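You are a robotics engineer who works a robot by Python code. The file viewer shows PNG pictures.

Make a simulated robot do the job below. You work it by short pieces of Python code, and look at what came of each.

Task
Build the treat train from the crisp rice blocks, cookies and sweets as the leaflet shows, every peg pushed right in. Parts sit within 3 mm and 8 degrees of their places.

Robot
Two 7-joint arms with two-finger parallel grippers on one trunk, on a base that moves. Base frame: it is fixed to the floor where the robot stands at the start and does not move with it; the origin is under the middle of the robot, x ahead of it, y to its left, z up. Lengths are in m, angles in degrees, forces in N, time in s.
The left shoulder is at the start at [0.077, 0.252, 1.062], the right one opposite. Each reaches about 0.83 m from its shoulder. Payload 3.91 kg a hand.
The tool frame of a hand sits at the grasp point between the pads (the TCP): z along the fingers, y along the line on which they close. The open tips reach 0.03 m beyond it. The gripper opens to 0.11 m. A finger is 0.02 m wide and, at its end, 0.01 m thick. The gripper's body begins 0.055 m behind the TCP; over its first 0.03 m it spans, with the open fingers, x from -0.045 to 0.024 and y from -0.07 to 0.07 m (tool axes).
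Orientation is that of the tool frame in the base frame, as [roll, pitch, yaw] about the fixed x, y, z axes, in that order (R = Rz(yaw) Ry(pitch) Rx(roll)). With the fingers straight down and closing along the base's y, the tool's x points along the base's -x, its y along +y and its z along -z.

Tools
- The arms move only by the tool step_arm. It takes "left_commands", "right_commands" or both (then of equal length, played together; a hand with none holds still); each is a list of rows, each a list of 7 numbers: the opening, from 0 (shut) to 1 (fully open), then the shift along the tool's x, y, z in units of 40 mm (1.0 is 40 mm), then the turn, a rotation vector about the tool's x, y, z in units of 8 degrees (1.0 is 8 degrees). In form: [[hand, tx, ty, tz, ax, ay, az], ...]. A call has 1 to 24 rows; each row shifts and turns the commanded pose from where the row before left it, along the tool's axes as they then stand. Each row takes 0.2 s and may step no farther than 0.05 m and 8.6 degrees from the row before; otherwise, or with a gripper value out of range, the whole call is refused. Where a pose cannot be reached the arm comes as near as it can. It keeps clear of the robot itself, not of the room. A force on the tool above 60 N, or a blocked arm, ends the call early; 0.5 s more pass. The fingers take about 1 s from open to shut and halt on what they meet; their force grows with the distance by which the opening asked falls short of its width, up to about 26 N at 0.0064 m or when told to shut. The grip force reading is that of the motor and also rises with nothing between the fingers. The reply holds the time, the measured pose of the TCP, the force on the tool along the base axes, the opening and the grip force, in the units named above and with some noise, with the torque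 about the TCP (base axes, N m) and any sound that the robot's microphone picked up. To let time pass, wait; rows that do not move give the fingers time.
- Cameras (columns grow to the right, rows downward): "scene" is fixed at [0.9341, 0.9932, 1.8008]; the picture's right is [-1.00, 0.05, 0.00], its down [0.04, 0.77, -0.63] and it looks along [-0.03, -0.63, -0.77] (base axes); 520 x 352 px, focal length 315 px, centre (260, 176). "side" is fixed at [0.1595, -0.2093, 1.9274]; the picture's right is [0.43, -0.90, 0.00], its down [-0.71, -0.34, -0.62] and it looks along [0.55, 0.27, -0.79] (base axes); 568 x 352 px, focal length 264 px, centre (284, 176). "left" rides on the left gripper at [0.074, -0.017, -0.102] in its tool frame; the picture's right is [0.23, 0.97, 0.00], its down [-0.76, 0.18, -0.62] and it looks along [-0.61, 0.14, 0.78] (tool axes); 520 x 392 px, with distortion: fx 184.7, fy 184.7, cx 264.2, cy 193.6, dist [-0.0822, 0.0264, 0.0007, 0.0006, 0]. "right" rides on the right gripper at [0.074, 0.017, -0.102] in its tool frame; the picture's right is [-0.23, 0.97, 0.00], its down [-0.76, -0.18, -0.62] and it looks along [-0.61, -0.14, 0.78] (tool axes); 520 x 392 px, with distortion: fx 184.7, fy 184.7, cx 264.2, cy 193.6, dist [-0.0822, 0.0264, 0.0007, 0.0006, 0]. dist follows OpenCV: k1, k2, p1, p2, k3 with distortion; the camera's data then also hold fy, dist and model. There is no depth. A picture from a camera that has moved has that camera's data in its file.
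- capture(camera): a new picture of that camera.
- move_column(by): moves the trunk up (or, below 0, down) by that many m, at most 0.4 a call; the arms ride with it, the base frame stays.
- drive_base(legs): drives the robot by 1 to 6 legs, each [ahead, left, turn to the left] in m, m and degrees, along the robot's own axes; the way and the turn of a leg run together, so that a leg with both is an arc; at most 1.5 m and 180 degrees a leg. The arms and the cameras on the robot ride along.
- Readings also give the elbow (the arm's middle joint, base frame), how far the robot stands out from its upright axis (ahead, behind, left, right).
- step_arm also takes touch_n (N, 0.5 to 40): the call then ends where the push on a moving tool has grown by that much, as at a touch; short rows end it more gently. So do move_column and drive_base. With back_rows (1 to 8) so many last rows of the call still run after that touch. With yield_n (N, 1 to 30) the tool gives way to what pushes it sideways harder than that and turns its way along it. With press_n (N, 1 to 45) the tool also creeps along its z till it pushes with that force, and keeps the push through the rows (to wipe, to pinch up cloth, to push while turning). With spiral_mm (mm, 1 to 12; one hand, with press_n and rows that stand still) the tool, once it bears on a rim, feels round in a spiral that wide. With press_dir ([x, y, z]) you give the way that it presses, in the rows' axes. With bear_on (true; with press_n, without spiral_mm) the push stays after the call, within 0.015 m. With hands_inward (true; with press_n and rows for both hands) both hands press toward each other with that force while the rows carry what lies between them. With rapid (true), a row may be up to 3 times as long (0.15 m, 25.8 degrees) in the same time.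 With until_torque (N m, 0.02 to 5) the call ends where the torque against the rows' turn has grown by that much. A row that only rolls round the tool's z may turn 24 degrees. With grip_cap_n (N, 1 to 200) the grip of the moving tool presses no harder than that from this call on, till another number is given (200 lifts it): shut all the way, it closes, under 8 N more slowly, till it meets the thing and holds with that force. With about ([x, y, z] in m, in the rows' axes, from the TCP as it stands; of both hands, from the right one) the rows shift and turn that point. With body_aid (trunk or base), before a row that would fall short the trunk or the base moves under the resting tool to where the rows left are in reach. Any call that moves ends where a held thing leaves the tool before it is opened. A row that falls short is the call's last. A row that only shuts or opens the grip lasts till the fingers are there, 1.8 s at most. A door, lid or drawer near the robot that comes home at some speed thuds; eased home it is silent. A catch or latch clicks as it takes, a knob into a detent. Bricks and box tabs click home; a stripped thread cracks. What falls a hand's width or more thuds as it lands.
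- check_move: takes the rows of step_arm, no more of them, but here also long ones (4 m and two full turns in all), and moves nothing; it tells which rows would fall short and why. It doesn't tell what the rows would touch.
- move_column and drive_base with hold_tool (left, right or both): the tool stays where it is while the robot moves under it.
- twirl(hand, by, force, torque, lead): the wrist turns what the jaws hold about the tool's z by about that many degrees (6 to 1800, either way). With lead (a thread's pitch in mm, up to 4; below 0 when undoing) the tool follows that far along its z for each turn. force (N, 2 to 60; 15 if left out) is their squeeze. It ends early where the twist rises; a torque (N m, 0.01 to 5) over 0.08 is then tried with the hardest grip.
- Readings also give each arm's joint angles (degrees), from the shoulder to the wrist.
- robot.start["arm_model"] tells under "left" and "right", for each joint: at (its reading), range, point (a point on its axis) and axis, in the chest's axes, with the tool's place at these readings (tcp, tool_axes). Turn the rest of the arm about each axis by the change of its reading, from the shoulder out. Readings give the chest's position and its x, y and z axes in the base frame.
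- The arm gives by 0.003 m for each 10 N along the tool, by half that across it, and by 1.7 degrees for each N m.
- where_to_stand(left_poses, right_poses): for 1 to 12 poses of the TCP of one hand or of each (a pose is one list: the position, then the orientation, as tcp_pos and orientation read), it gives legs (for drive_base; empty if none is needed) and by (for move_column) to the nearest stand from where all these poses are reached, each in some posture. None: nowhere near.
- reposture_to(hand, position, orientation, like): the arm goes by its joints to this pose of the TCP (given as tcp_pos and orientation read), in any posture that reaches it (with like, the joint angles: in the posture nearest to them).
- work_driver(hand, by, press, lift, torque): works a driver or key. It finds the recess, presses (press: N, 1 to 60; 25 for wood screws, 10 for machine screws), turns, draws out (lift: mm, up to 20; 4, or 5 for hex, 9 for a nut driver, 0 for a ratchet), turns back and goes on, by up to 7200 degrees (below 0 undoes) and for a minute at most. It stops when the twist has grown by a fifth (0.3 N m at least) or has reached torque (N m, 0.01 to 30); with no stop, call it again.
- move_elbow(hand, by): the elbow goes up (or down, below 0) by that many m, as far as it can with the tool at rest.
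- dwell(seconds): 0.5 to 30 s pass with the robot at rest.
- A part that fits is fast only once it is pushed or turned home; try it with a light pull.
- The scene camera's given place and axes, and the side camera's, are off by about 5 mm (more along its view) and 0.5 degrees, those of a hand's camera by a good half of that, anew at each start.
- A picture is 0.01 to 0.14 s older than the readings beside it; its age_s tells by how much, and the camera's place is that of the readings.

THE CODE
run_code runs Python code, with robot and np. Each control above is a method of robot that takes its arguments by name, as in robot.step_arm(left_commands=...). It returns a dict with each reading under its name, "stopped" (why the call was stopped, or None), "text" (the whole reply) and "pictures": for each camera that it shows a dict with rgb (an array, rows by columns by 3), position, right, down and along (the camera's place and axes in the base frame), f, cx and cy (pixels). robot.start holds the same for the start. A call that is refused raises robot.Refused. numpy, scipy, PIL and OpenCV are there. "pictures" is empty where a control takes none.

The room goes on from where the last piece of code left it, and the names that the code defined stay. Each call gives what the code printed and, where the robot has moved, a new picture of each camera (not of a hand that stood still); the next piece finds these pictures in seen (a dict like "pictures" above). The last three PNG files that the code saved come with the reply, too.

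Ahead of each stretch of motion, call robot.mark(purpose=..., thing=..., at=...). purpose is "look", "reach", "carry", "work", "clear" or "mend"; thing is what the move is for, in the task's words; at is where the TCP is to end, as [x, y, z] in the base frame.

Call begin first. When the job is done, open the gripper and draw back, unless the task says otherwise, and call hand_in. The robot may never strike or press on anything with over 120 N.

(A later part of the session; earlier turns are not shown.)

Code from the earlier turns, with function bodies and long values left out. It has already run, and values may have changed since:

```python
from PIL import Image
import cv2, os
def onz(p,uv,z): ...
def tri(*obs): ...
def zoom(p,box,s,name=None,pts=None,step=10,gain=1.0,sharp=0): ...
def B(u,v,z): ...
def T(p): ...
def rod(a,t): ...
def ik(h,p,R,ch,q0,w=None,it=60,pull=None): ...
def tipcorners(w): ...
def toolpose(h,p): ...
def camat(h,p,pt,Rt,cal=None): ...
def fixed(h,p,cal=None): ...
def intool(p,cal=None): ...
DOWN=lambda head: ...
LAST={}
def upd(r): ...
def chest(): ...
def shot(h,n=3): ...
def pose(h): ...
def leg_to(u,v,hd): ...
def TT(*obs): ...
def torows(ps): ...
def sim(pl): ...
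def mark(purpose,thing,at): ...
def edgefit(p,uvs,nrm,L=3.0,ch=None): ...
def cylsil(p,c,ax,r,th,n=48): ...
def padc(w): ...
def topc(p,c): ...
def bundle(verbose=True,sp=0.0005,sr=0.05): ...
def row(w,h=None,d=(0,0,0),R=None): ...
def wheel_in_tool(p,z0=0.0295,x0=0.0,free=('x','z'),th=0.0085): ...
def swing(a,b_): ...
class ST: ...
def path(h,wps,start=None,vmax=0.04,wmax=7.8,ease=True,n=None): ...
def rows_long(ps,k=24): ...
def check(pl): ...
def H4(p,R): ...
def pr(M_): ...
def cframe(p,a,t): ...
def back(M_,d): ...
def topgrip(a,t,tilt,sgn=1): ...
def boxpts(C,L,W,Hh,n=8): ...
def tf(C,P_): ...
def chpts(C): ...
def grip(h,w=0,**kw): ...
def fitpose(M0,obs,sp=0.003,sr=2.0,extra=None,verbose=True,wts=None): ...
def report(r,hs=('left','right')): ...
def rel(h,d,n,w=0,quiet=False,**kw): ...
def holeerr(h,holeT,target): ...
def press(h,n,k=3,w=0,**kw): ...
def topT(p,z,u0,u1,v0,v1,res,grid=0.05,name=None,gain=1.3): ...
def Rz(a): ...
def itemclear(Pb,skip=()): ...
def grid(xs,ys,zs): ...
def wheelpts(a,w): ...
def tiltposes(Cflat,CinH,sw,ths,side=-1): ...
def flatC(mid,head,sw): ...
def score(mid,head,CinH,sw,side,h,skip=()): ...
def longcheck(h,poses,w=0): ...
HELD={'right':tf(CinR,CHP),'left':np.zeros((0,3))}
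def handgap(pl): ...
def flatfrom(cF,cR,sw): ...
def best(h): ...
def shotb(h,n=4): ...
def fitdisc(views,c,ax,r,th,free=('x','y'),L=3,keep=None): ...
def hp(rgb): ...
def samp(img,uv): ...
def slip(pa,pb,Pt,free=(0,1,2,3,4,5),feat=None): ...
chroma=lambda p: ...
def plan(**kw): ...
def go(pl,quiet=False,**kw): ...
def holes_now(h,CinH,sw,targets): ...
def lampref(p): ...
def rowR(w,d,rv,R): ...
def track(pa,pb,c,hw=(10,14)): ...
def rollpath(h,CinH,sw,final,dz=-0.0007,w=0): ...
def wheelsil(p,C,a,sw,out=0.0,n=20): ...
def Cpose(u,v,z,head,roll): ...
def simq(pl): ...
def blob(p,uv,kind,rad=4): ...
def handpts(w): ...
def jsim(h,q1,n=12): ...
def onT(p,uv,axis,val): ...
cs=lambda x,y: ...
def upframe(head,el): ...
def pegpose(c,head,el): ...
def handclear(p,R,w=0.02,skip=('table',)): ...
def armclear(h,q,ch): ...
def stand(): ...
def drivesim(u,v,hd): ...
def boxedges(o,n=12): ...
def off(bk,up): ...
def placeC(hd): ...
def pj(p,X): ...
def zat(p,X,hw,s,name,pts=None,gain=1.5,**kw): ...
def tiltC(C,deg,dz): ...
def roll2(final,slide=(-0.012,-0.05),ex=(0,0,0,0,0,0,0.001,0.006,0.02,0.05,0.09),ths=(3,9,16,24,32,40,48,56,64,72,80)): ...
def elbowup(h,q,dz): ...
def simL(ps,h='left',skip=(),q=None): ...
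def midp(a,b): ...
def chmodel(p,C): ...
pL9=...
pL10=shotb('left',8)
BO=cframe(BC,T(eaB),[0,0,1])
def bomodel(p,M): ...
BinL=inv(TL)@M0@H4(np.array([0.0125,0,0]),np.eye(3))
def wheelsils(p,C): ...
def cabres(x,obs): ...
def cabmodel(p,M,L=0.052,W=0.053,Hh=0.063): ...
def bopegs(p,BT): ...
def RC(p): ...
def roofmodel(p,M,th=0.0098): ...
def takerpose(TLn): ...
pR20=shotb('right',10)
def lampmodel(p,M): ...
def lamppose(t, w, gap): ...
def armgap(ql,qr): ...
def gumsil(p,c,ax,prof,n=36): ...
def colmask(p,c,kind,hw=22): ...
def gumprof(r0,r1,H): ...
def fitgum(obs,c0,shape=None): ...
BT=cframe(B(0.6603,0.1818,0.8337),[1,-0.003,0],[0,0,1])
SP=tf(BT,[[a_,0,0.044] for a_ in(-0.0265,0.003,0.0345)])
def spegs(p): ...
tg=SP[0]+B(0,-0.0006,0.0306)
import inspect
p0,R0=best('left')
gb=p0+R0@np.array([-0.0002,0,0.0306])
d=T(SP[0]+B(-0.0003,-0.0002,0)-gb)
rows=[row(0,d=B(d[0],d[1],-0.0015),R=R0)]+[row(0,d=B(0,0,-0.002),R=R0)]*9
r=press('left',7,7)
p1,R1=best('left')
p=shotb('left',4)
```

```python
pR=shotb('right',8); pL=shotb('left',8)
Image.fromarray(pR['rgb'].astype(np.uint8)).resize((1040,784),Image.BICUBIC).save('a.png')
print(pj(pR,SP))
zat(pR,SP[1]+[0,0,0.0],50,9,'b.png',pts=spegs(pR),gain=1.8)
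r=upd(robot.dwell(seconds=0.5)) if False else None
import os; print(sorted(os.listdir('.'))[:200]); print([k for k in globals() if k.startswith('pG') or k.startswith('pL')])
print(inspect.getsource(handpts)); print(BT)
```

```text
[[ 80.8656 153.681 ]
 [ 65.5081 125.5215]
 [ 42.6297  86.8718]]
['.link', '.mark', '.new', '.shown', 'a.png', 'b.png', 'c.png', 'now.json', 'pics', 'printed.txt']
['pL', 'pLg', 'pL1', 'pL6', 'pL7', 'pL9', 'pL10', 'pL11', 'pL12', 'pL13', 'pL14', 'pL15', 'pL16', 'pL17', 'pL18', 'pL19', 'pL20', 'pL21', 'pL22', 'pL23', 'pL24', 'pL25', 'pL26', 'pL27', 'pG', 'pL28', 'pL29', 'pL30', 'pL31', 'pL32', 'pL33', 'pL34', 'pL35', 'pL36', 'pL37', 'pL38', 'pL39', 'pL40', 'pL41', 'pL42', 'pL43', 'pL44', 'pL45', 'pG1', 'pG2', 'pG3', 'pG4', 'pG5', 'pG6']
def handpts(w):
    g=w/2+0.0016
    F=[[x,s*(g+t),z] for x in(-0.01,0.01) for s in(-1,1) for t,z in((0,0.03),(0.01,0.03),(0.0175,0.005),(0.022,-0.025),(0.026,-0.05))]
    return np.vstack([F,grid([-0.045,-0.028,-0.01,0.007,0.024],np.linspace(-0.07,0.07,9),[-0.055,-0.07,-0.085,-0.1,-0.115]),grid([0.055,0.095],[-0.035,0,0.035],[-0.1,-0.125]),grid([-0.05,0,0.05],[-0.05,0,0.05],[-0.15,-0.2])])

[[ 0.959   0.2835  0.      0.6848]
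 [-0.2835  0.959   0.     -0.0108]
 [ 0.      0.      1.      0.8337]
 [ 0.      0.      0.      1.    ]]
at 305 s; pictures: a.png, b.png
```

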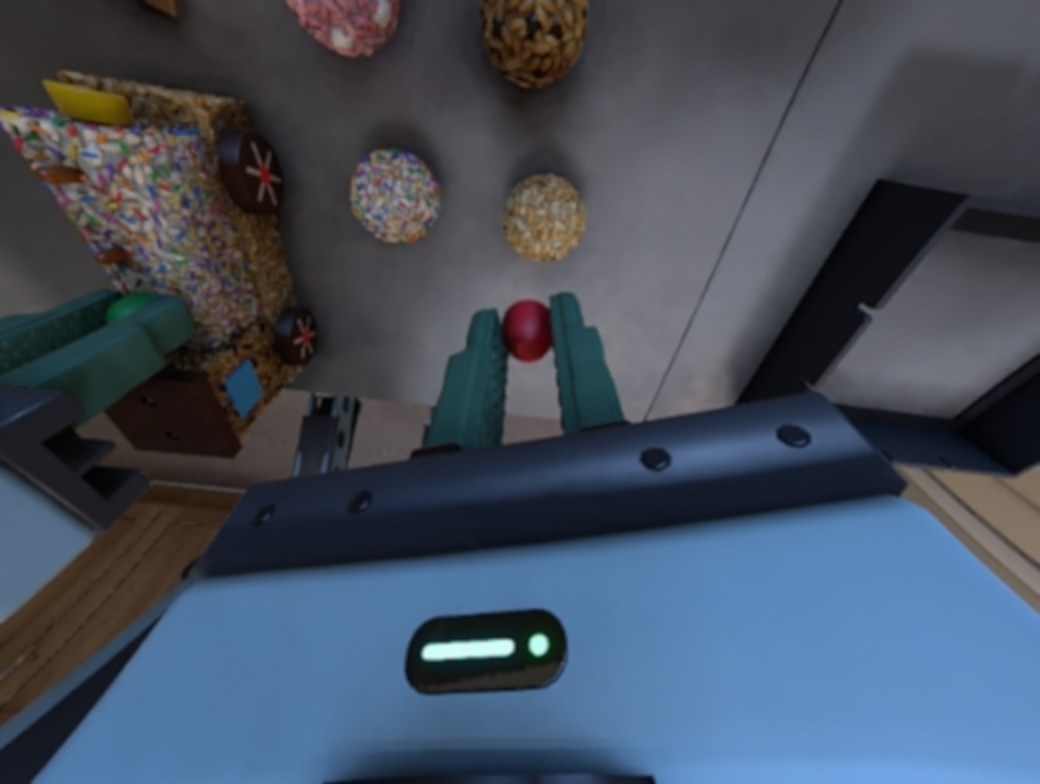

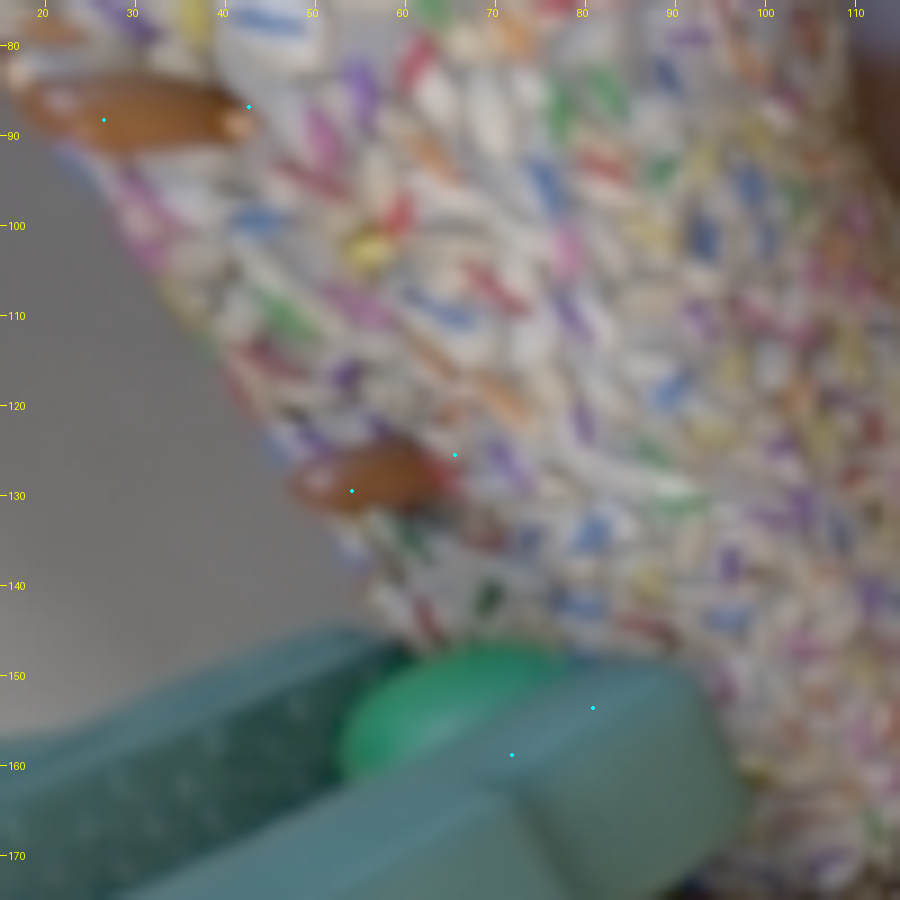

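```python
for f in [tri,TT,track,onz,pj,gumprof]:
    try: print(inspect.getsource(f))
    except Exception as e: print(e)
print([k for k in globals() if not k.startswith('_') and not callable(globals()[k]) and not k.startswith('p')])
zoom(pR,(0,20,180,200),5.5,'a.png',gain=1.8,sharp=0.8)
zoom(pL,(220,20,340,180),6,'b.png',gain=1.5,sharp=0.8)
```

```text
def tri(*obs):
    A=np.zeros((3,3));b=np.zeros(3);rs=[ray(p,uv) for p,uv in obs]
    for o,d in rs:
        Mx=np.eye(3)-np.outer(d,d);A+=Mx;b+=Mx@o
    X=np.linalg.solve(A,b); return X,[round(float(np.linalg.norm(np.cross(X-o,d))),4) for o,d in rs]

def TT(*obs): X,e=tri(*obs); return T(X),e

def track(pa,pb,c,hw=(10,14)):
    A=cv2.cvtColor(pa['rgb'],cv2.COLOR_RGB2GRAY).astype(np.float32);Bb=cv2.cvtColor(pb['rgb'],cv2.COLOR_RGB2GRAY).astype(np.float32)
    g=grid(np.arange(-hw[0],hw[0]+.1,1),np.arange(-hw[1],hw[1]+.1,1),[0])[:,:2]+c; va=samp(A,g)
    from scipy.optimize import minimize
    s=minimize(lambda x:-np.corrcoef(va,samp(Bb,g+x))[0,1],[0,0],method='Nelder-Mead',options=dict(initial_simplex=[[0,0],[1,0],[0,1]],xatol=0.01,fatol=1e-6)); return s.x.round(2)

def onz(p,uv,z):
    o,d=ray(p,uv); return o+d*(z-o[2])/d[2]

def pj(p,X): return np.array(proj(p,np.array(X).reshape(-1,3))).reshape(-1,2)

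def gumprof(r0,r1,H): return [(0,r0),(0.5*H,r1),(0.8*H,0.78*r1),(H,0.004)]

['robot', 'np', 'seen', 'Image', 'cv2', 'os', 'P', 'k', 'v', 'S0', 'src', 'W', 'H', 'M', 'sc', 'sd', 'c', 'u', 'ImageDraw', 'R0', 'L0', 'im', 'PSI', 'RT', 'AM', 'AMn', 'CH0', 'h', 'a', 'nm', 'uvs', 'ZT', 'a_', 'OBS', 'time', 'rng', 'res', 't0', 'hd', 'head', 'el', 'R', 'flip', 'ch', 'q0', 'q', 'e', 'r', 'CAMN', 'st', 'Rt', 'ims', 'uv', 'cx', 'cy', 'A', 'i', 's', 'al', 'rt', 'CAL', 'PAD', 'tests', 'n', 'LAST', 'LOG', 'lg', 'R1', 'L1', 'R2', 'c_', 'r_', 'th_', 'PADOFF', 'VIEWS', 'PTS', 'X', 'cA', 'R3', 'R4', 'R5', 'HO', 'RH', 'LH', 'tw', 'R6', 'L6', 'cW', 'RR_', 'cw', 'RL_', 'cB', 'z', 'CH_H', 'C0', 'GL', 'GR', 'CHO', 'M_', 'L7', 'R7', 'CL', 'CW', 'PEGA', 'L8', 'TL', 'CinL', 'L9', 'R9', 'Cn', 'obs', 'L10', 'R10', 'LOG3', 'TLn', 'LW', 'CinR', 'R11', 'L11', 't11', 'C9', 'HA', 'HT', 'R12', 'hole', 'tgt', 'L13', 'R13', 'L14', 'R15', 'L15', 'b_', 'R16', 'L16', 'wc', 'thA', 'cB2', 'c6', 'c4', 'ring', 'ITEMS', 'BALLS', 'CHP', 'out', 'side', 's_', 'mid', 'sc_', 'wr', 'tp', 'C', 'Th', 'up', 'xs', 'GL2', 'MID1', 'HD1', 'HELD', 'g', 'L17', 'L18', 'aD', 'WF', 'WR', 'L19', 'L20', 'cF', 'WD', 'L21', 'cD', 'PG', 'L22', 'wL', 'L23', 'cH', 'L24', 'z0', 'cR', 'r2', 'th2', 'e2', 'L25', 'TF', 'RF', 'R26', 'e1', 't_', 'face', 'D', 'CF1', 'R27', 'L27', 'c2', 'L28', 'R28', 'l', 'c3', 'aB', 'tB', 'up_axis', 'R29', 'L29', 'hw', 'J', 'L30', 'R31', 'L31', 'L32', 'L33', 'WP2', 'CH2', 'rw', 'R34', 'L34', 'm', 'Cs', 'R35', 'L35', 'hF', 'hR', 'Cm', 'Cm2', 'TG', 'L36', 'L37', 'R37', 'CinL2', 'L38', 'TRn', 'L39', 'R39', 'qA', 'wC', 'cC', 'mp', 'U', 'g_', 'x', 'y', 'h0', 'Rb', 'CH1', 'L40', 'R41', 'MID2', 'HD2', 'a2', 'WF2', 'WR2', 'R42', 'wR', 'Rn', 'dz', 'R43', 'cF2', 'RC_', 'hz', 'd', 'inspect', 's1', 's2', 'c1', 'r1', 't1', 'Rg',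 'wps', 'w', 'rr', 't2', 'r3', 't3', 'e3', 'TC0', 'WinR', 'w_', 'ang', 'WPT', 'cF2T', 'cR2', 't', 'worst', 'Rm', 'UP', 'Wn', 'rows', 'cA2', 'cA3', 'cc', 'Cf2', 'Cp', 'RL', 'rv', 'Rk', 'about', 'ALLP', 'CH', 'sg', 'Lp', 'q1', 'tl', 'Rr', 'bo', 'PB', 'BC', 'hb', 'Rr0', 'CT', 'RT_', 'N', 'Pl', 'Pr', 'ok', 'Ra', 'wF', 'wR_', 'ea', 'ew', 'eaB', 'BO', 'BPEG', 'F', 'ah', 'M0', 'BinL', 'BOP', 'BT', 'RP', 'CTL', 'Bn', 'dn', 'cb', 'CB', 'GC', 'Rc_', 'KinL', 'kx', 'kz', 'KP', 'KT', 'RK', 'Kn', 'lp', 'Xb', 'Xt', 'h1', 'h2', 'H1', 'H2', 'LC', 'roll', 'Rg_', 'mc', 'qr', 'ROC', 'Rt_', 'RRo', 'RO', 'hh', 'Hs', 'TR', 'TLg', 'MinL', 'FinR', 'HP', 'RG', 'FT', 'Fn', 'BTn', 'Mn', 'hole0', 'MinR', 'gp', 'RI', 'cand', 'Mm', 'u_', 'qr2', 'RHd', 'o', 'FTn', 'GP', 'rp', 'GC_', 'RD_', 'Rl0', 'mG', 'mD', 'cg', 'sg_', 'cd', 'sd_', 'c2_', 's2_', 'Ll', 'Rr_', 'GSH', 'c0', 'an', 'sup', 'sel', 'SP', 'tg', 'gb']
at 305 s; pictures: a.png, b.png
```

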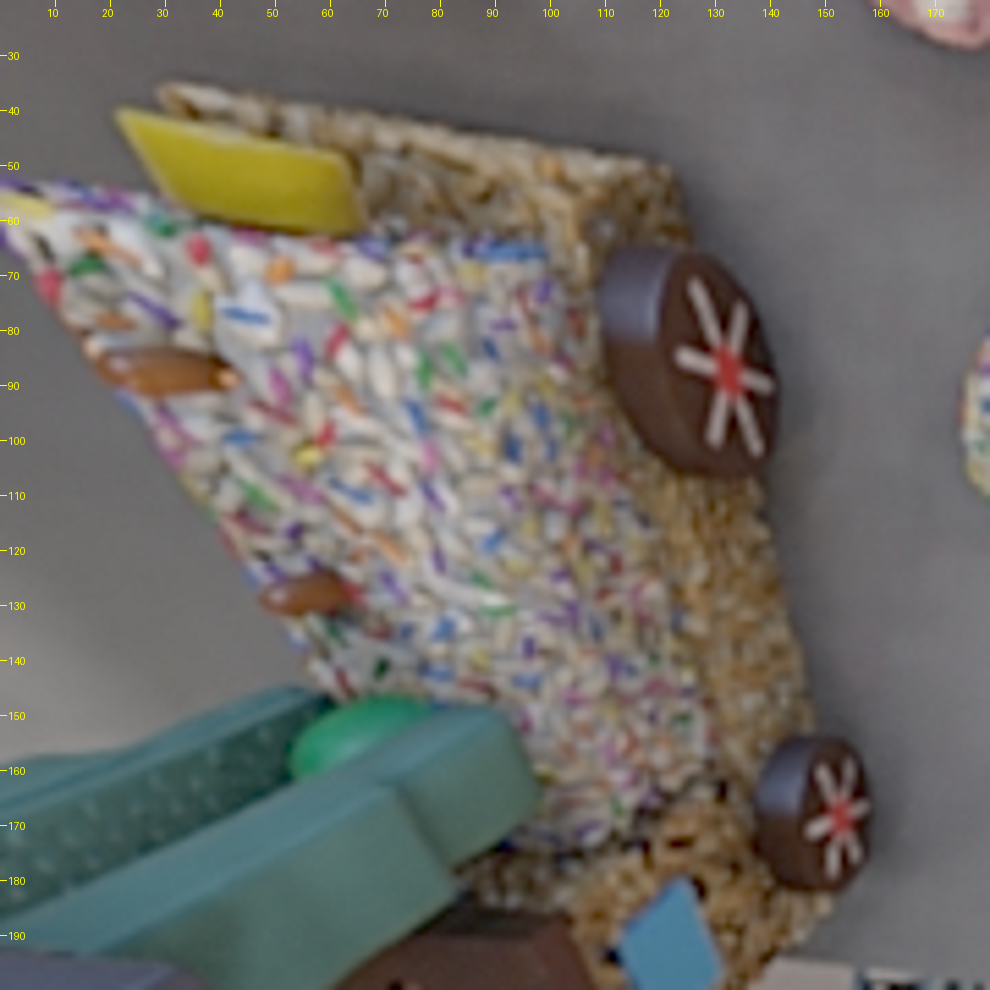

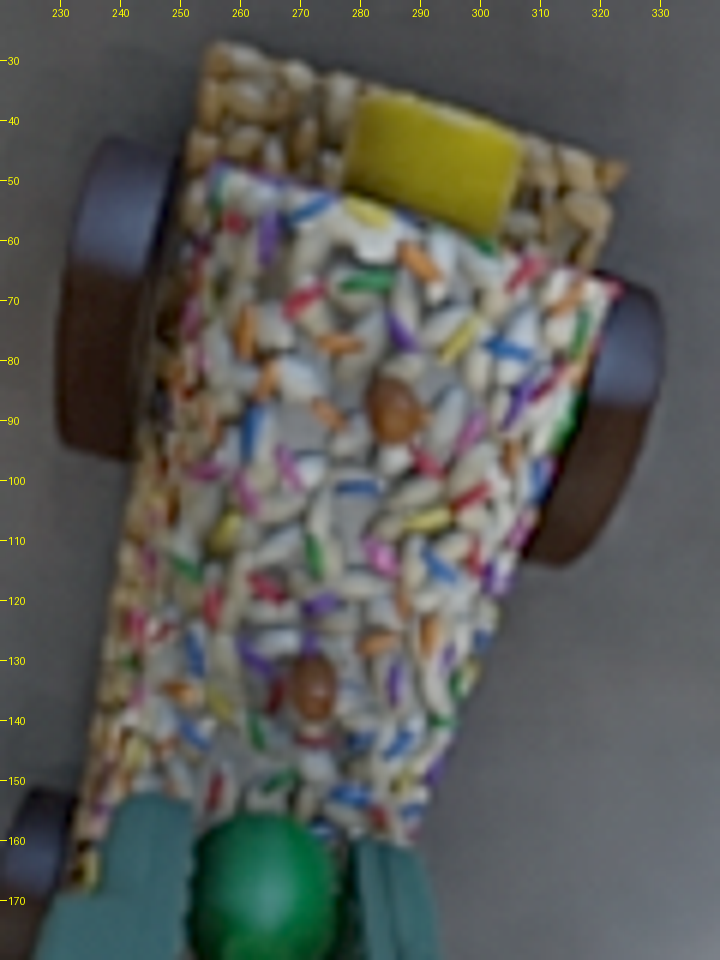

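```python
cor={'blue':((304.5,78),(44.5,77.5)),'yel':((296.3,76.5),(37,77.5)),'purp':((286.5,74.7),(28,76.5)),'blue2':((279.7,101),(43,99.3)),'yel2':((291.5,106.3),(56.5,102.5)),'purp2':((273.3,120.7),(53.5,116.5)),'green':((281,67),(15.5,68)),'ftip':((284.2,86),(21,87.5)),'mtip':((271.7,132),(50.5,129)),'chFR':((324.5,47.3),(106,47.5)),'chFL':((255.5,26.5),(28.5,35.5)),'pink':((298.5,91.5),(51,90)),'orange':((289.5,63.7),(17.5,63.5))}
for k_,(a_,b_) in cor.items(): print(k_,TT((pL,a_),(pR,b_)))
for k_ in ['BPEG','BO','BOP','CH_H','CT','BC','CB','KT','FT','LC','MinL','PB','hb','CHP']: print(k_,globals()[k_])
```

```text
blue (array([0.7031, 0.1711, 0.8823]), [0.0001, 0.0001])
yel (array([0.7024, 0.1764, 0.8824]), [0.0003, 0.0003])
purp (array([0.7019, 0.1827, 0.8822]), [0.0002, 0.0002])
blue2 (array([0.6862, 0.1825, 0.8825]), [0.0001, 0.0001])
yel2 (array([0.6849, 0.1737, 0.882 ]), [0.0002, 0.0002])
purp2 (array([0.6724, 0.1832, 0.8821]), [0.0001, 0.0001])
green (array([0.7056, 0.1872, 0.8819]), [0.0002, 0.0002])
ftip (array([0.6959, 0.1832, 0.8909]), [0.0007, 0.0007])
mtip (array([0.6655, 0.1829, 0.8904]), [0.0014, 0.0014])
chFR (array([0.7257, 0.1523, 0.829 ]), [0.0002, 0.0002])
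chFL (array([0.7241, 0.2093, 0.8361]), [0.0002, 0.0002])
pink (array([0.6946, 0.1721, 0.882 ]), [0.0001, 0.0001])
orange (array([0.7087, 0.1828, 0.8827]), [0.0004, 0.0004])
BPEG [-0.0266, 0.0025, 0.0335]
BO [[ 0.9659 -0.2588  0.      1.0185]
 [ 0.2588  0.9659  0.      0.154 ]
 [ 0.      0.      1.      0.8   ]
 [ 0.      0.      0.      1.    ]]
BOP [[-0.051  -0.024   0.    ]
 [-0.051  -0.024   0.02  ]
 [-0.051   0.024   0.    ]
 [-0.051   0.024   0.02  ]
 [-0.034  -0.024   0.    ]
 [-0.034  -0.024   0.02  ]
 [-0.034   0.024   0.    ]
 [-0.034   0.024   0.02  ]
 [-0.017  -0.024   0.    ]
 [-0.017  -0.024   0.02  ]
 [-0.017   0.024   0.    ]
 [-0.017   0.024   0.02  ]
 [-0.     -0.024   0.    ]
 [-0.     -0.024   0.02  ]
 [-0.      0.024   0.    ]
 [-0.      0.024   0.02  ]
 [ 0.017  -0.024   0.    ]
 [ 0.017  -0.024   0.02  ]
 [ 0.017   0.024   0.    ]
 [ 0.017   0.024   0.02  ]
 [ 0.034  -0.024   0.    ]
 [ 0.034  -0.024   0.02  ]
 [ 0.034   0.024   0.    ]
 [ 0.034   0.024   0.02  ]
 [ 0.051  -0.024   0.    ]
 [ 0.051  -0.024   0.02  ]
 [ 0.051   0.024   0.    ]
 [ 0.051   0.024   0.02  ]
 [-0.051   0.      0.    ]
 [-0.051   0.      0.045 ]
 [-0.034   0.      0.    ]
 [-0.034   0.      0.045 ]
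 [-0.017   0.      0.    ]
 [-0.017   0.      0.045 ]
 [-0.      0.      0.    ]
 [-0.      0.      0.045 ]
 [ 0.017   0.      0.    ]
 [ 0.017   0.      0.045 ]
 [ 0.034   0.      0.    ]
 [ 0.034   0.      0.045 ]
 [ 0.051   0.      0.    ]
 [ 0.051   0.      0.045 ]
 [-0.0266  0.      0.06  ]
 [ 0.0025  0.      0.06  ]
 [ 0.0335  0.      0.06  ]]
CH_H 0.034
CT [[ 0.9592  0.2826  0.      0.6628]
 [-0.2826  0.9592  0.     -0.0046]
 [ 0.      0.      1.      0.8   ]
 [ 0.      0.      0.      1.    ]]
BC [1.0185 0.154  0.8   ]
CB [[ 0.9851 -0.1719  0.      0.7094]
 [ 0.1719  0.9851  0.      0.2394]
 [ 0.      0.      1.      0.8   ]
 [ 0.      0.      0.      1.    ]]
KT [[ 0.9587  0.2845  0.      0.6104]
 [-0.2845  0.9587  0.      0.0117]
 [ 0.      0.      1.      0.8337]
 [ 0.      0.      0.      1.    ]]
FT [[ 0.9587  0.2845  0.      0.6104]
 [-0.2845  0.9587  0.      0.0117]
 [ 0.      0.      1.      0.8967]
 [ 0.      0.      0.      1.    ]]
LC [0.6334 0.1021 0.8   ]
MinL [[ 1.      0.      0.     -0.0005]
 [ 0.     -1.      0.      0.    ]
 [ 0.      0.     -1.      0.0334]
 [ 0.      0.      0.      1.    ]]
PB [[0.914  0.4196 0.8496]
 [0.9395 0.4358 0.8498]
 [0.9649 0.4512 0.8483]]
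hb 31.3
CHP [[-0.085  -0.028   0.    ]
 [-0.085  -0.028   0.034 ]
 [-0.085   0.      0.    ]
 [-0.085   0.      0.034 ]
 [-0.085   0.028   0.    ]
 [-0.085   0.028   0.034 ]
 [-0.0638 -0.028   0.    ]
 [-0.0638 -0.028   0.034 ]
 [-0.0638  0.      0.    ]
 [-0.0638  0.      0.034 ]
 [-0.0638  0.028   0.    ]
 [-0.0638  0.028   0.034 ]
 [-0.0425 -0.028   0.    ]
 [-0.0425 -0.028   0.034 ]
 [-0.0425  0.      0.    ]
 [-0.0425  0.      0.034 ]
 [-0.0425  0.028   0.    ]
 [-0.0425  0.028   0.034 ]
 [-0.0213 -0.028   0.    ]
 [-0.0213 -0.028   0.034 ]
 [-0.0213  0.      0.    ]
 [-0.0213  0.      0.034 ]
 [-0.0213  0.028   0.    ]
 [-0.0213  0.028   0.034 ]
 [ 0.     -0.028   0.    ]
 [ 0.     -0.028   0.034 ]
 [ 0.      0.      0.    ]
 [ 0.      0.      0.034 ]
 [ 0.      0.028   0.    ]
 [ 0.      0.028   0.034 ]
 [ 0.0213 -0.028   0.    ]
 [ 0.0213 -0.028   0.034 ]
 [ 0.0213  0.      0.    ]
 [ 0.0213  0.      0.034 ]
 [ 0.0213  0.028   0.    ]
 [ 0.0213  0.028   0.034 ]
 [ 0.0425 -0.028   0.    ]
 [ 0.0425 -0.028   0.034 ]
 [ 0.0425  0.      0.    ]
 [ 0.0425  0.      0.034 ]
 [ 0.0425  0.028   0.    ]
 [ 0.0425  0.028   0.034 ]
 [ 0.0638 -0.028   0.    ]
 [ 0.0638 -0.028   0.034 ]
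 [ 0.0638  0.      0.    ]
 [ 0.0638  0.      0.034 ]
 [ 0.0638  0.028   0.    ]
 [ 0.0638  0.028   0.034 ]
 [ 0.085  -0.028   0.    ]
 [ 0.085  -0.028   0.034 ]
 [ 0.085   0.      0.    ]
 [ 0.085   0.      0.034 ]
 [ 0.085   0.028   0.    ]
 [ 0.085   0.028   0.034 ]
 [-0.07    0.      0.051 ]
 [-0.044   0.      0.051 ]
 [ 0.      0.      0.051 ]
 [ 0.044   0.      0.051 ]]
at 305 s; pictures: none, as the robot has not moved
```

```python
cands=[]
for k_,v_ in list(globals().items()):
    if isinstance(v_,dict) and 'rgb' in v_ and 'position' in v_:
        X=BO[:3,3]+[0,0,0.045]; dd=np.linalg.norm(np.array(v_['position'])-X)
        if dd<0.35 and (X-np.array(v_['position']))@np.array(v_['along'])>0:
            uv=pj(v_,X)[0]
            if 0<uv[0]<520 and 0<uv[1]<230: cands.append((k_,round(dd,3),uv.round(0),T(np.array(v_['position'])).round(3)))
for c_ in cands: print(c_)
print(T(BO[:3,3]), BinL)
```

```text
('pC1', np.float64(0.264), array([353., 209.]), array([0.862, 0.458, 1.098]))
('pB0', np.float64(0.251), array([346., 209.]), array([0.871, 0.45 , 1.087]))
('pL9', np.float64(0.202), array([265., 133.]), array([0.89 , 0.427, 1.042]))
('pL10', np.float64(0.119), array([271., 170.]), array([0.923, 0.447, 0.963]))
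('pL11', np.float64(0.12), array([271., 171.]), array([0.923, 0.447, 0.964]))
('pL28', np.float64(0.335), array([ 50., 113.]), array([0.677, 0.402, 1.056]))
('pL29', np.float64(0.335), array([ 50., 113.]), array([0.676, 0.402, 1.056]))
('pR20', np.float64(0.327), array([ 27., 134.]), array([0.773, 0.193, 0.996]))
('pL30', np.float64(0.335), array([ 50., 113.]), array([0.676, 0.402, 1.057]))
('pL31', np.float64(0.335), array([ 50., 113.]), array([0.676, 0.402, 1.057]))
('pL32', np.float64(0.335), array([ 50., 113.]), array([0.676, 0.402, 1.057]))
('pL33', np.float64(0.335), array([ 50., 113.]), array([0.676, 0.402, 1.057]))
('pL34', np.float64(0.335), array([ 50., 112.]), array([0.676, 0.402, 1.057]))
('pL35', np.float64(0.335), array([ 50., 113.]), array([0.676, 0.402, 1.057]))
('pL36', np.float64(0.335), array([ 50., 112.]), array([0.676, 0.402, 1.056]))
('pL37', np.float64(0.335), array([ 50., 113.]), array([0.676, 0.402, 1.057]))
('pL38', np.float64(0.335), array([ 50., 113.]), array([0.676, 0.402, 1.057]))
('pL39', np.float64(0.335), array([ 50., 113.]), array([0.676, 0.402, 1.057]))
[0.9344 0.4337 0.8   ] [[ 0.8475 -0.005   0.5307 -0.008 ]
 [-0.0043 -1.     -0.0027  0.    ]
 [ 0.5308 -0.     -0.8475  0.0363]
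 [ 0.      0.      0.      1.    ]]
at 305 s; pictures: none, as the robot has not moved
```

```python
def sweep(pa,pb,M_,xr,yr,zs):
    out=[]
    ga=cv2.GaussianBlur(pa['rgb'].astype(np.float32),(0,0),0.7); gb_=cv2.GaussianBlur(pb['rgb'].astype(np.float32),(0,0),0.7)
    for z in zs:
        X=tf(M_,grid(np.arange(*xr,0.0006),np.arange(*yr,0.0006),[z])); ua=pj(pa,X); ub=pj(pb,X); bs=(-1,None)
        A_=np.stack([samp(ga[...,i],ua) for i in range(3)]); A_-=A_.mean(1,keepdims=True)
        for sy in np.arange(-0.0015,0.0016,0.0005):
            ub=pj(pb,X+M_[:3,1]*sy)
            B_=np.stack([samp(gb_[...,i],ub) for i in range(3)]); B_-=B_.mean(1,keepdims=True)
            bs=max(bs,(float((A_*B_).sum()/np.sqrt((A_**2).sum()*(B_**2).sum())),round(sy,4)))
        out.append((round(z,4),round(bs[0],2),bs[1]))
    return out
zs=np.arange(0.040,0.054,0.001)
print([(float(a),b,float(c)) for a,b,c in sweep(pL9,pL10,BO,(-0.02,0.045),(-0.006,0.006),zs)])
print([(float(a),b,float(c)) for a,b,c in sweep(pR20,pL10,BO,(-0.02,0.045),(-0.006,0.006),zs)])
zat(pL9,BO[:3,3]+[0,0,0.045],70,6,'a.png',sharp=0.8);zat(pL10,BO[:3,3]+[0,0,0.045],90,5,'b.png',sharp=0.8);zat(pR20,BO[:3,3]+[0,0,0.045],50,8,'c.png',sharp=0.8)
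```

```text
[(0.04, 0.66, 0.001), (0.041, 0.68, 0.001), (0.042, 0.69, 0.001), (0.043, 0.71, 0.001), (0.044, 0.73, 0.0015), (0.045, 0.74, 0.0015), (0.046, 0.75, 0.0015), (0.047, 0.76, 0.0015), (0.048, 0.76, 0.0015), (0.049, 0.76, 0.0015), (0.05, 0.75, 0.0015), (0.051, 0.74, 0.0015), (0.052, 0.72, 0.0015), (0.053, 0.7, 0.0015)]
[(0.04, 0.05, 0.0005), (0.041, 0.04, 0.001), (0.042, 0.03, 0.0015), (0.043, 0.03, 0.0015), (0.044, 0.04, 0.0015), (0.045, 0.05, 0.0015), (0.046, 0.07, 0.0015), (0.047, 0.09, 0.0015), (0.048, 0.11, 0.0015), (0.049, 0.12, 0.0015), (0.05, 0.11, 0.0015), (0.051, 0.1, 0.0015), (0.052, 0.08, 0.0015), (0.053, 0.07, 0.0015)]
at 305 s; pictures: a.png, b.png, c.png
```

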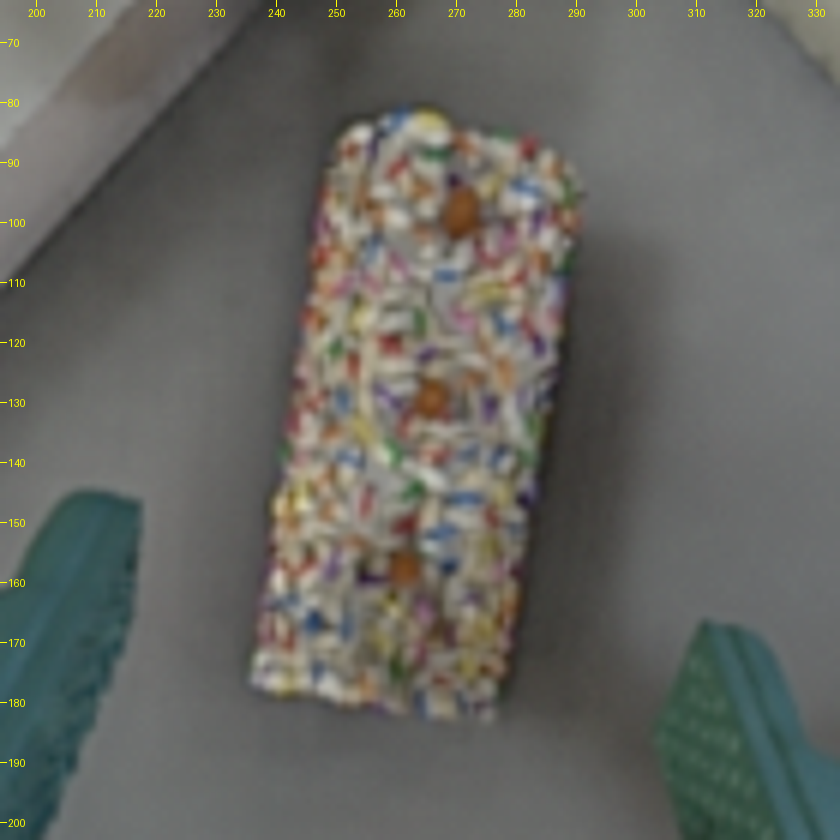

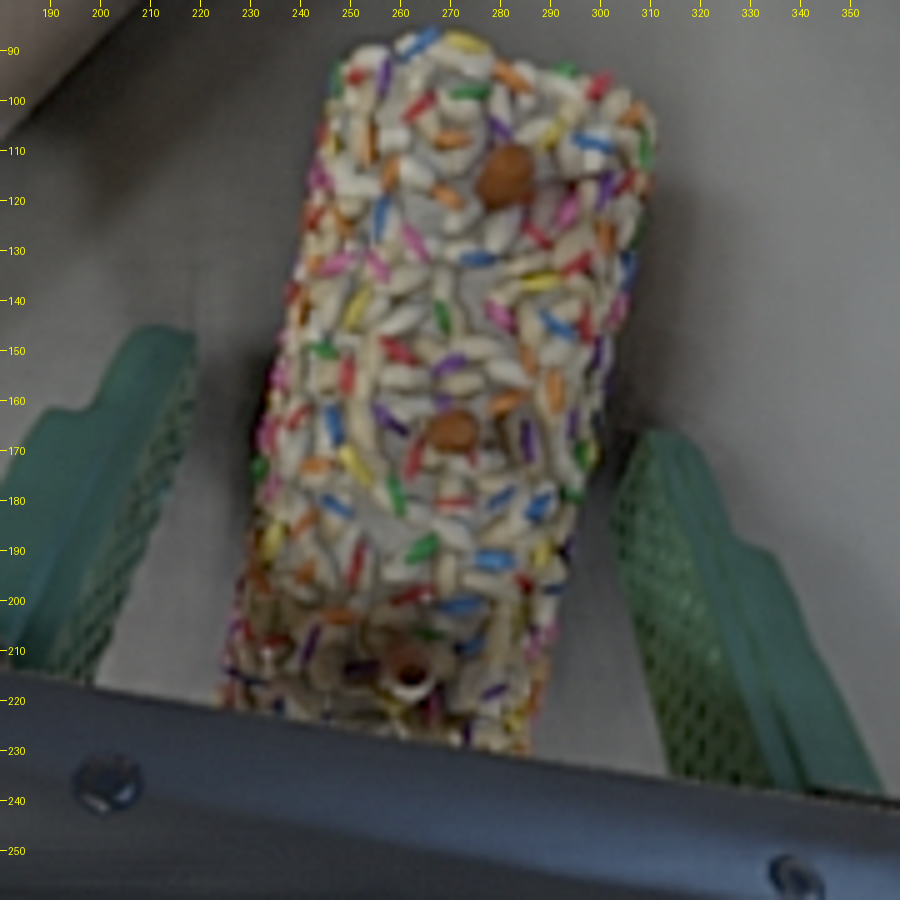

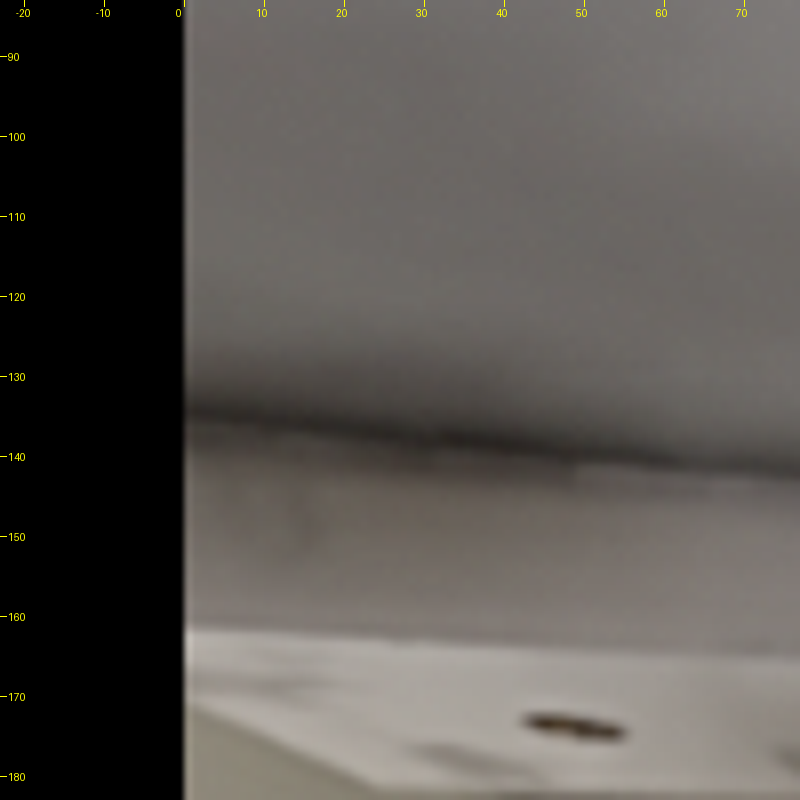

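```python
print(T(onz(pL,(285.5,88),0.8885)),T(onz(pL,(272.2,134.5),0.8875)))
print(TT((pL,(285.5,88)),(pR,(29,88))),TT((pL,(272.2,134.5)),(pR,(55.5,128))))
SP=np.array([B(0.6341,0.1815,0.8817),B(0.6641,0.1818,0.8817),B(0.6950,0.1820,0.8817)])
zat(pL,SP[1],80,5,'a.png',pts=spegs(pL)); zat(pR,SP[1],50,8,'b.png',pts=spegs(pR),gain=1.8)
print(HELD['left'].shape,HELD['right'].shape)
pl0,Rl=best('left'); pr0,Rr=best('right')
GinR=np.array([0.0002,0.0003,0.0306]); RD=DOWN(180); tgR=SP[1]-RD@GinR
HELD['left']=np.zeros((0,3))
pl=plan(left=[(pl0+[0,0,0.035],Rl,0.032),(B(0.645,0.26,0.975),DOWN(172),0.032),(B(0.655,0.37,0.96),DOWN(160),0.032)],
        right=[(pr0+B(0,0.008,0.005),Rr,0),(B(0.664,0.07,0.962),DOWN(190),0),(tgR+[0,0,0.035],RD,0)],vmax=0.03)
print(len(pl['left'])); handgap(pl); simL(pl['left'],'left'); simL(pl['right'],'right')
```

```text
[0.6954 0.1819 0.8885] [0.6642 0.182  0.8875]
(array([0.6951, 0.1817, 0.8875]), [0.0002, 0.0002]) (array([0.6641, 0.1819, 0.8872]), [0.0, 0.0])
(8, 3) (8, 3)
11
hand gap 0.014 items (-0.0068, 'boil')
[0.634 0.181 0.923] [ 0. -0. -1.] [ 104.   11.  -82.  105. -100.   98.   93.] 0.0 [0.62 0.49 1.07] (0.171, 'bar', 'elbow') (0.0, 'boil') 
[0.634 0.181 0.945] [ 0. -0. -1.] [106.  10. -80. 105. -98. 100.  93.] 0.0 [0.62 0.49 1.09] (0.18, 'bar', 'elbow') (0.0144, 'cabT') 
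[0.636 0.192 0.959] [ 0. -0. -1.] [107.  12. -79. 106. -96. 101.  91.] 0.0 [0.62 0.5  1.09] (0.186, 'bar', 'elbow') (0.0241, 'cabT') 
[0.64  0.223 0.97 ] [ 0. -0. -1.] [108.  17. -78. 110. -94. 102.  86.] 0.0 [0.61 0.52 1.1 ] (0.181, 'leaflet', 'elbow') (0.0348, 'cabT') 
[0.645 0.256 0.975] [ 0. -0. -1.] [108.  23. -77. 113. -93. 102.  81.] 0.0 [0.61 0.56 1.1 ] (0.175, 'leaflet', 'elbow') (0.0444, 'cabT') 
[0.648 0.284 0.975] [-0.  0. -1.] [108.  27. -76. 115. -93. 102.  75.] 0.0 [0.6  0.58 1.1 ] (0.174, 'leaflet', 'elbow') (0.062, 'cabT') 
[0.65  0.311 0.973] [-0.  0. -1.] [107.  32. -75. 117. -93. 102.  69.] 0.0 [0.58 0.61 1.1 ] (0.179, 'leaflet', 'elbow') (0.0851, 'cabT') 
[0.653 0.339 0.969] [-0.  0. -1.] [107.  37. -75. 118. -93. 102.  63.] 0.0 [0.57 0.63 1.1 ] (0.188, 'leaflet', 'elbow') (0.1103, 'cabT') 
[0.654 0.361 0.963] [-0.  0. -1.] [106.  40. -75. 119. -93. 101.  58.] 0.0 [0.56 0.65 1.1 ] (0.197, 'strut', 'elbow') (0.1293, 'cabT') 
[0.655 0.37  0.96 ] [-0.  0. -1.] [105.  42. -75. 120. -94. 101.  56.] 0.0 [0.55 0.66 1.1 ] (0.195, 'leaflet', 'fore') (0.1362, 'cabT') 
[ 0.666 -0.002  0.949] [ 0.01 -0.   -1.  ] [113.  49. -86. 120. -91.  92.  51.] 0.0 [ 0.54 -0.28  1.13] (0.234, 'table', 'wrist') (0.0715, 'ball') (0.0711, 'ball')
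[0.666 0.015 0.955] [ 0. -0. -1.] [114.  47. -86. 119. -91.  93.  55.] 0.0 [ 0.55 -0.27  1.13] (0.24, 'table', 'wrist') (0.077, 'ball') (0.0792, 'ball')
[0.665 0.038 0.959] [ 0. -0. -1.] [114.  43. -86. 118. -90.  93.  62.] 0.0 [ 0.56 -0.25  1.13] (0.244, 'table', 'wrist') (0.0829, 'ball') (0.0825, 'ball')
[0.664 0.062 0.962] [ 0. -0. -1.] [115.  39. -86. 117. -90.  93.  68.] 0.0 [ 0.58 -0.23  1.13] (0.247, 'table', 'wrist') (0.0762, 'boil') (0.0839, 'ball')
[0.664 0.086 0.962] [-0. -0. -1.] [115.  34. -86. 115. -90.  93.  73.] 0.0 [ 0.59 -0.21  1.13] (0.247, 'table', 'wrist') (0.0573, 'boil') (0.0714, 'boil')
[0.664 0.109 0.961] [-0. -0. -1.] [115.  30. -86. 113. -90.  93.  77.] 0.0 [ 0.6  -0.19  1.13] (0.246, 'table', 'wrist') (0.0422, 'boil') (0.0524, 'boil')
[0.664 0.133 0.958] [-0. -0. -1.] [115.  26. -87. 111. -91.  93.  81.] 0.0 [ 0.61 -0.17  1.13] (0.243, 'table', 'wrist') (0.0352, 'boil') (0.037, 'boil')
[0.664 0.156 0.954] [-0. -0. -1.] [114.  22. -87. 108. -91.  93.  84.] 0.0 [ 0.61 -0.15  1.13] (0.239, 'table', 'wrist') (0.031, 'boil') (0.03, 'boil')
[0.664 0.175 0.95 ] [-0. -0. -1.] [114.  19. -87. 106. -92.  92.  87.] 0.0 [ 0.62 -0.13  1.13] (0.235, 'table', 'wrist') (0.0265, 'boil') (0.0255, 'boil')
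[0.664 0.182 0.947] [-0. -0. -1.] [114.  18. -88. 105. -92.  92.  88.] 0.0 [ 0.62 -0.12  1.13] (0.232, 'table', 'wrist') (0.0243, 'boil') (0.0233, 'boil')
at 305 s; pictures: a.png, b.png
```

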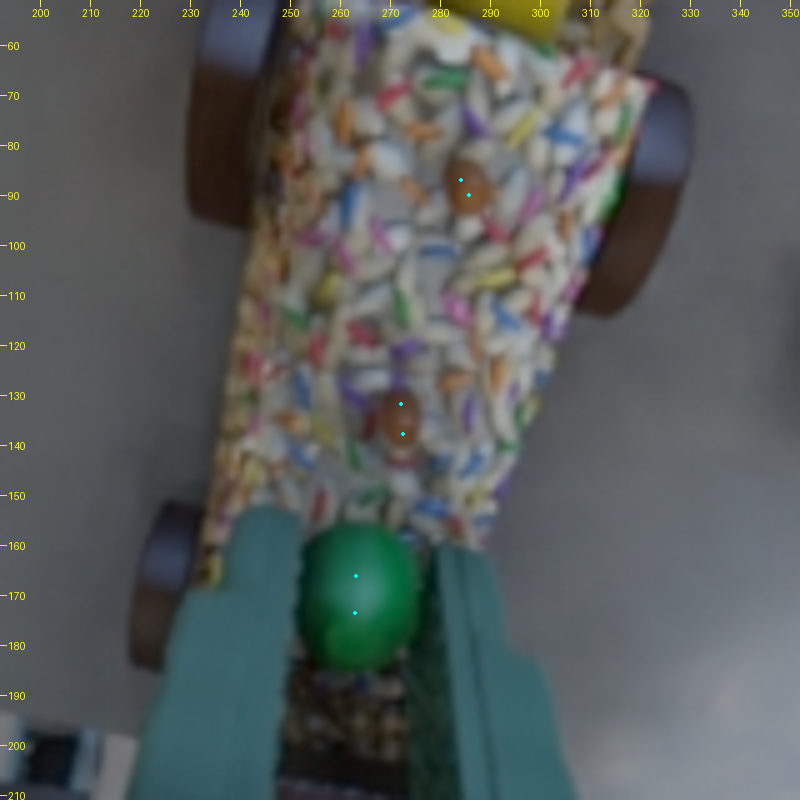

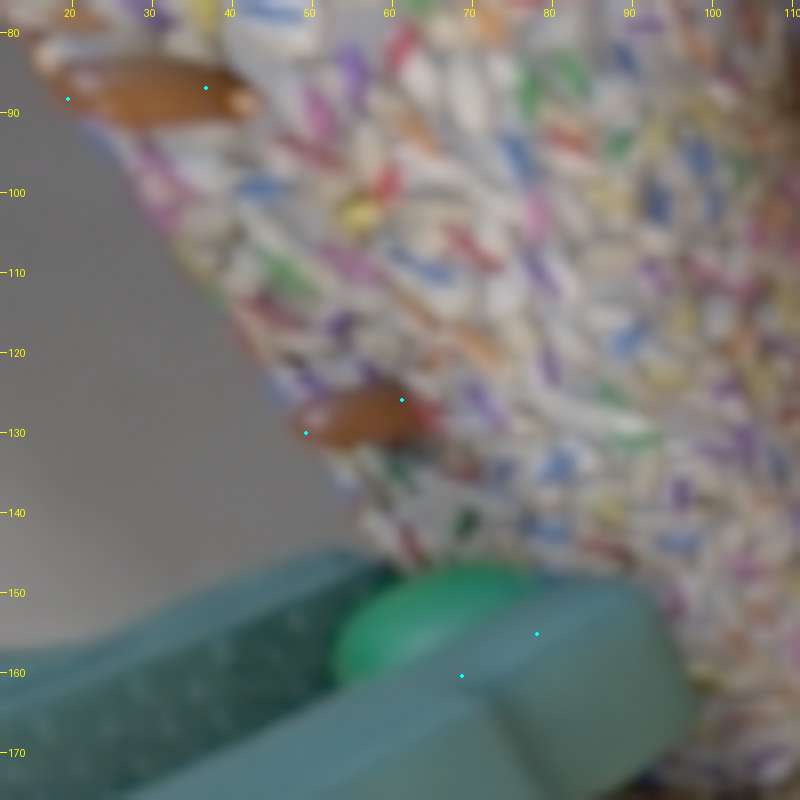

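```python
SP=np.array([B(0.6341,0.1815,0.8817),B(0.6641,0.1819,0.8817),B(0.6951,0.1818,0.8817)]); tgR=SP[1]-RD@GinR
pl0,Rl=best('left'); pr0,Rr=best('right')
LW_=[(pl0+[0,0,0.037],Rl,0.032),(B(0.645,0.26,0.972),DOWN(172),0.032),(B(0.655,0.385,0.96),DOWN(160),0.032)]
Lp=path('left',LW_,start=(pl0+[0,0,0.001],Rl),vmax=0.03)
Rp=path('right',[(B(0.664,0.07,0.960),DOWN(190),0),(tgR+[0,0,0.032],RD,0)],start=(pr0,Rr),vmax=0.03)
k0=4; Rp2=[Rp[0]]*k0+Rp; Lp2=Lp+[Lp[-1]]*(len(Rp2)-len(Lp)); pl={'left':Lp2,'right':Rp2}
print(len(Lp),len(Rp),len(Lp2),len(Rp2)); g=handgap(pl)
ql,_=ik('left',*Lp[-1][:2],chest(),np.array(LAST['left_joint angles'])); qr,_=ik('right',*Rp[-1][:2],chest(),np.array(LAST['right_joint angles'])); print(armgap(ql,qr))
mark('clear','green gumdrop',Lp[-1][0])
r=upd(robot.step_arm(left_commands=[row(0,d=[0,0,0.0022],R=Rl),row(0.032,d=[0,0,0.0006],R=Rl),row(0.032)])); report(r,['left'])
p=shotb('left',4); zat(p,SP[1],80,5,'a.png',pts=spegs(p))
```

```text
11 9 13 13
hand gap 0.047 items (-0.0068, 'boil')
(np.float64(0.055), 'body', 'body')
t 306.0 stopped: None
left T [0.6337 0.1817 0.9124] z [ 0.001 -0.    -1.   ] x [1.    0.009 0.001] rd [ 0.1 -0.6 -0.8] fk [ 1.4  0.1 -0.7] w 0.0319 gf 0.1 F [-0.2  0.7  0.3] M [-0.02 -0.03  0.01] 
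    q [ 103.4   10.8  -83.1  104.6 -101.4   97.3   92.3] elb [0.613 0.486 1.068] (0.165, 'table', 'body')
at 306 s; pictures: scene, left, side, a.png
```

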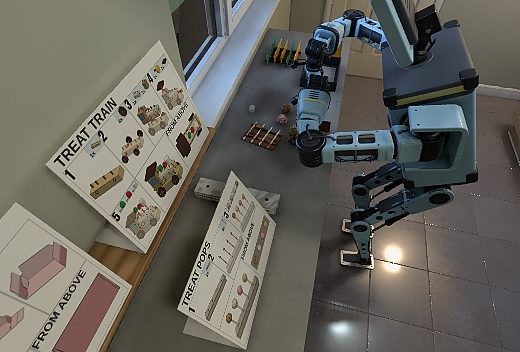

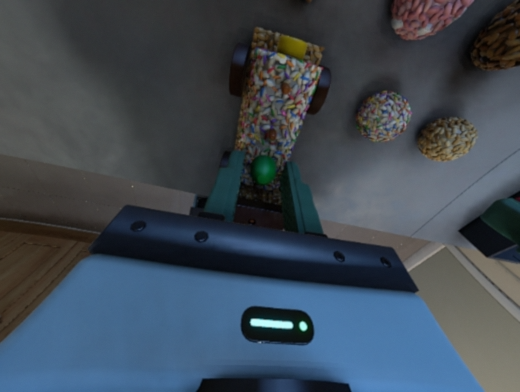

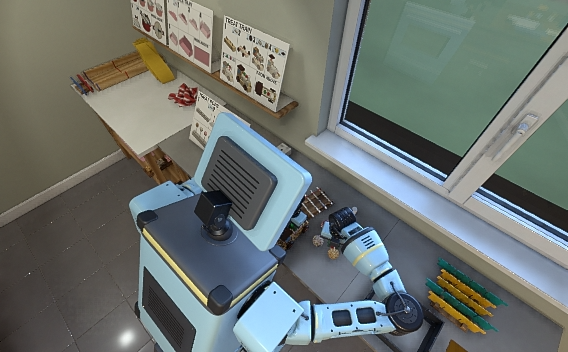

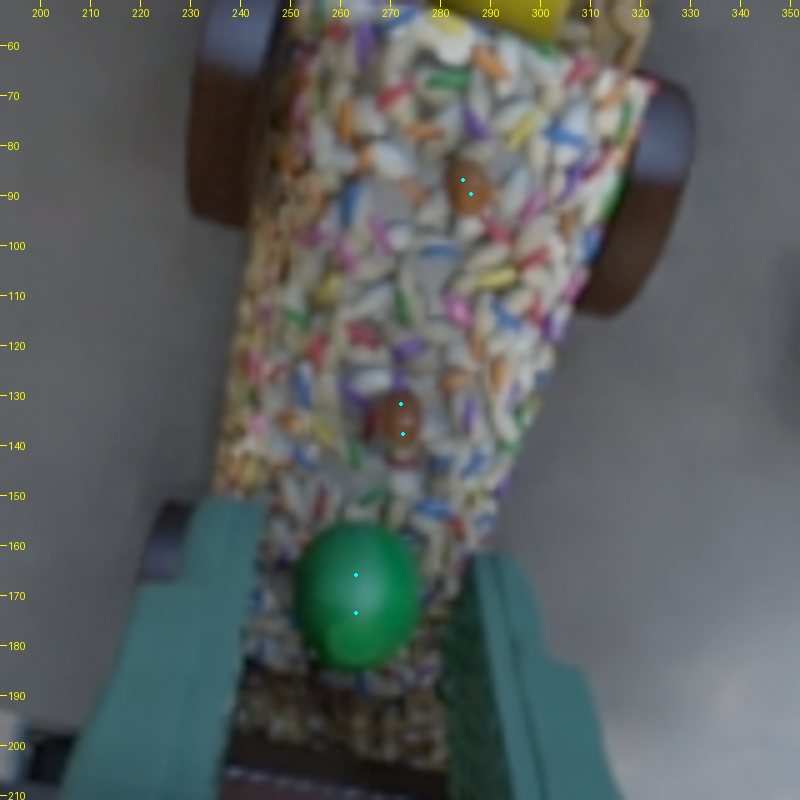

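```python
mark('carry','red gumdrop',Rp[-1][0])
r=go(pl)
pR=shotb('right',6); pL=shotb('left',6)
zat(pR,SP[1]+[0,0,0.01],70,6,'a.png',pts=spegs(pR)); zat(pL,SP[1]+[0,0,0.0],60,7,'b.png',pts=spegs(pL),gain=1.7)
p1,R1=best('right'); print(T(p1+R1@GinR))
```

```text
t 308.9 stopped: None
left T [0.6549 0.3862 0.9578] z [-0.     0.002 -1.   ] x [ 0.938 -0.347 -0.001] rd [-0.4  1.   0.9] fk [ 1.6 -0.2  0.6] w 0.0319 gf 0.3 F [-0.2 -0.8  0. ] M [0.03 0.01 0.01] 
    q [108.3  45.2 -78.7 120.2 -92.3  97.7  53.5] elb [0.54  0.67  1.108] (0.184, 'bar', 'body')
right T [0.6619 0.1828 0.9437] z [ 0.005 -0.004 -1.   ] x [1.    0.001 0.005] rd [ 0.5  0.  -0.8] fk [ 2.7 -0.6  0.5] w 0.0193 gf 8.2 F [-0.1 -0.5  0.3] M [-0.02  0.03  0.  ] 
    q [113.6  17.9 -87.7 105.2 -92.6  92.3  87.6] elb [ 0.62  -0.123  1.122] (0.197, 'table', 'body')
    left err mm [ 0.3  1.5 -1.3] deg [ 0.09  0.02 -0.33]
    right err mm [-0.9  0.4 -0.3] deg [-0.2  -0.29  0.06]
[0.6633 0.1821 0.9134]
at 309 s; pictures: scene, right, left, side, a.png, b.png
```

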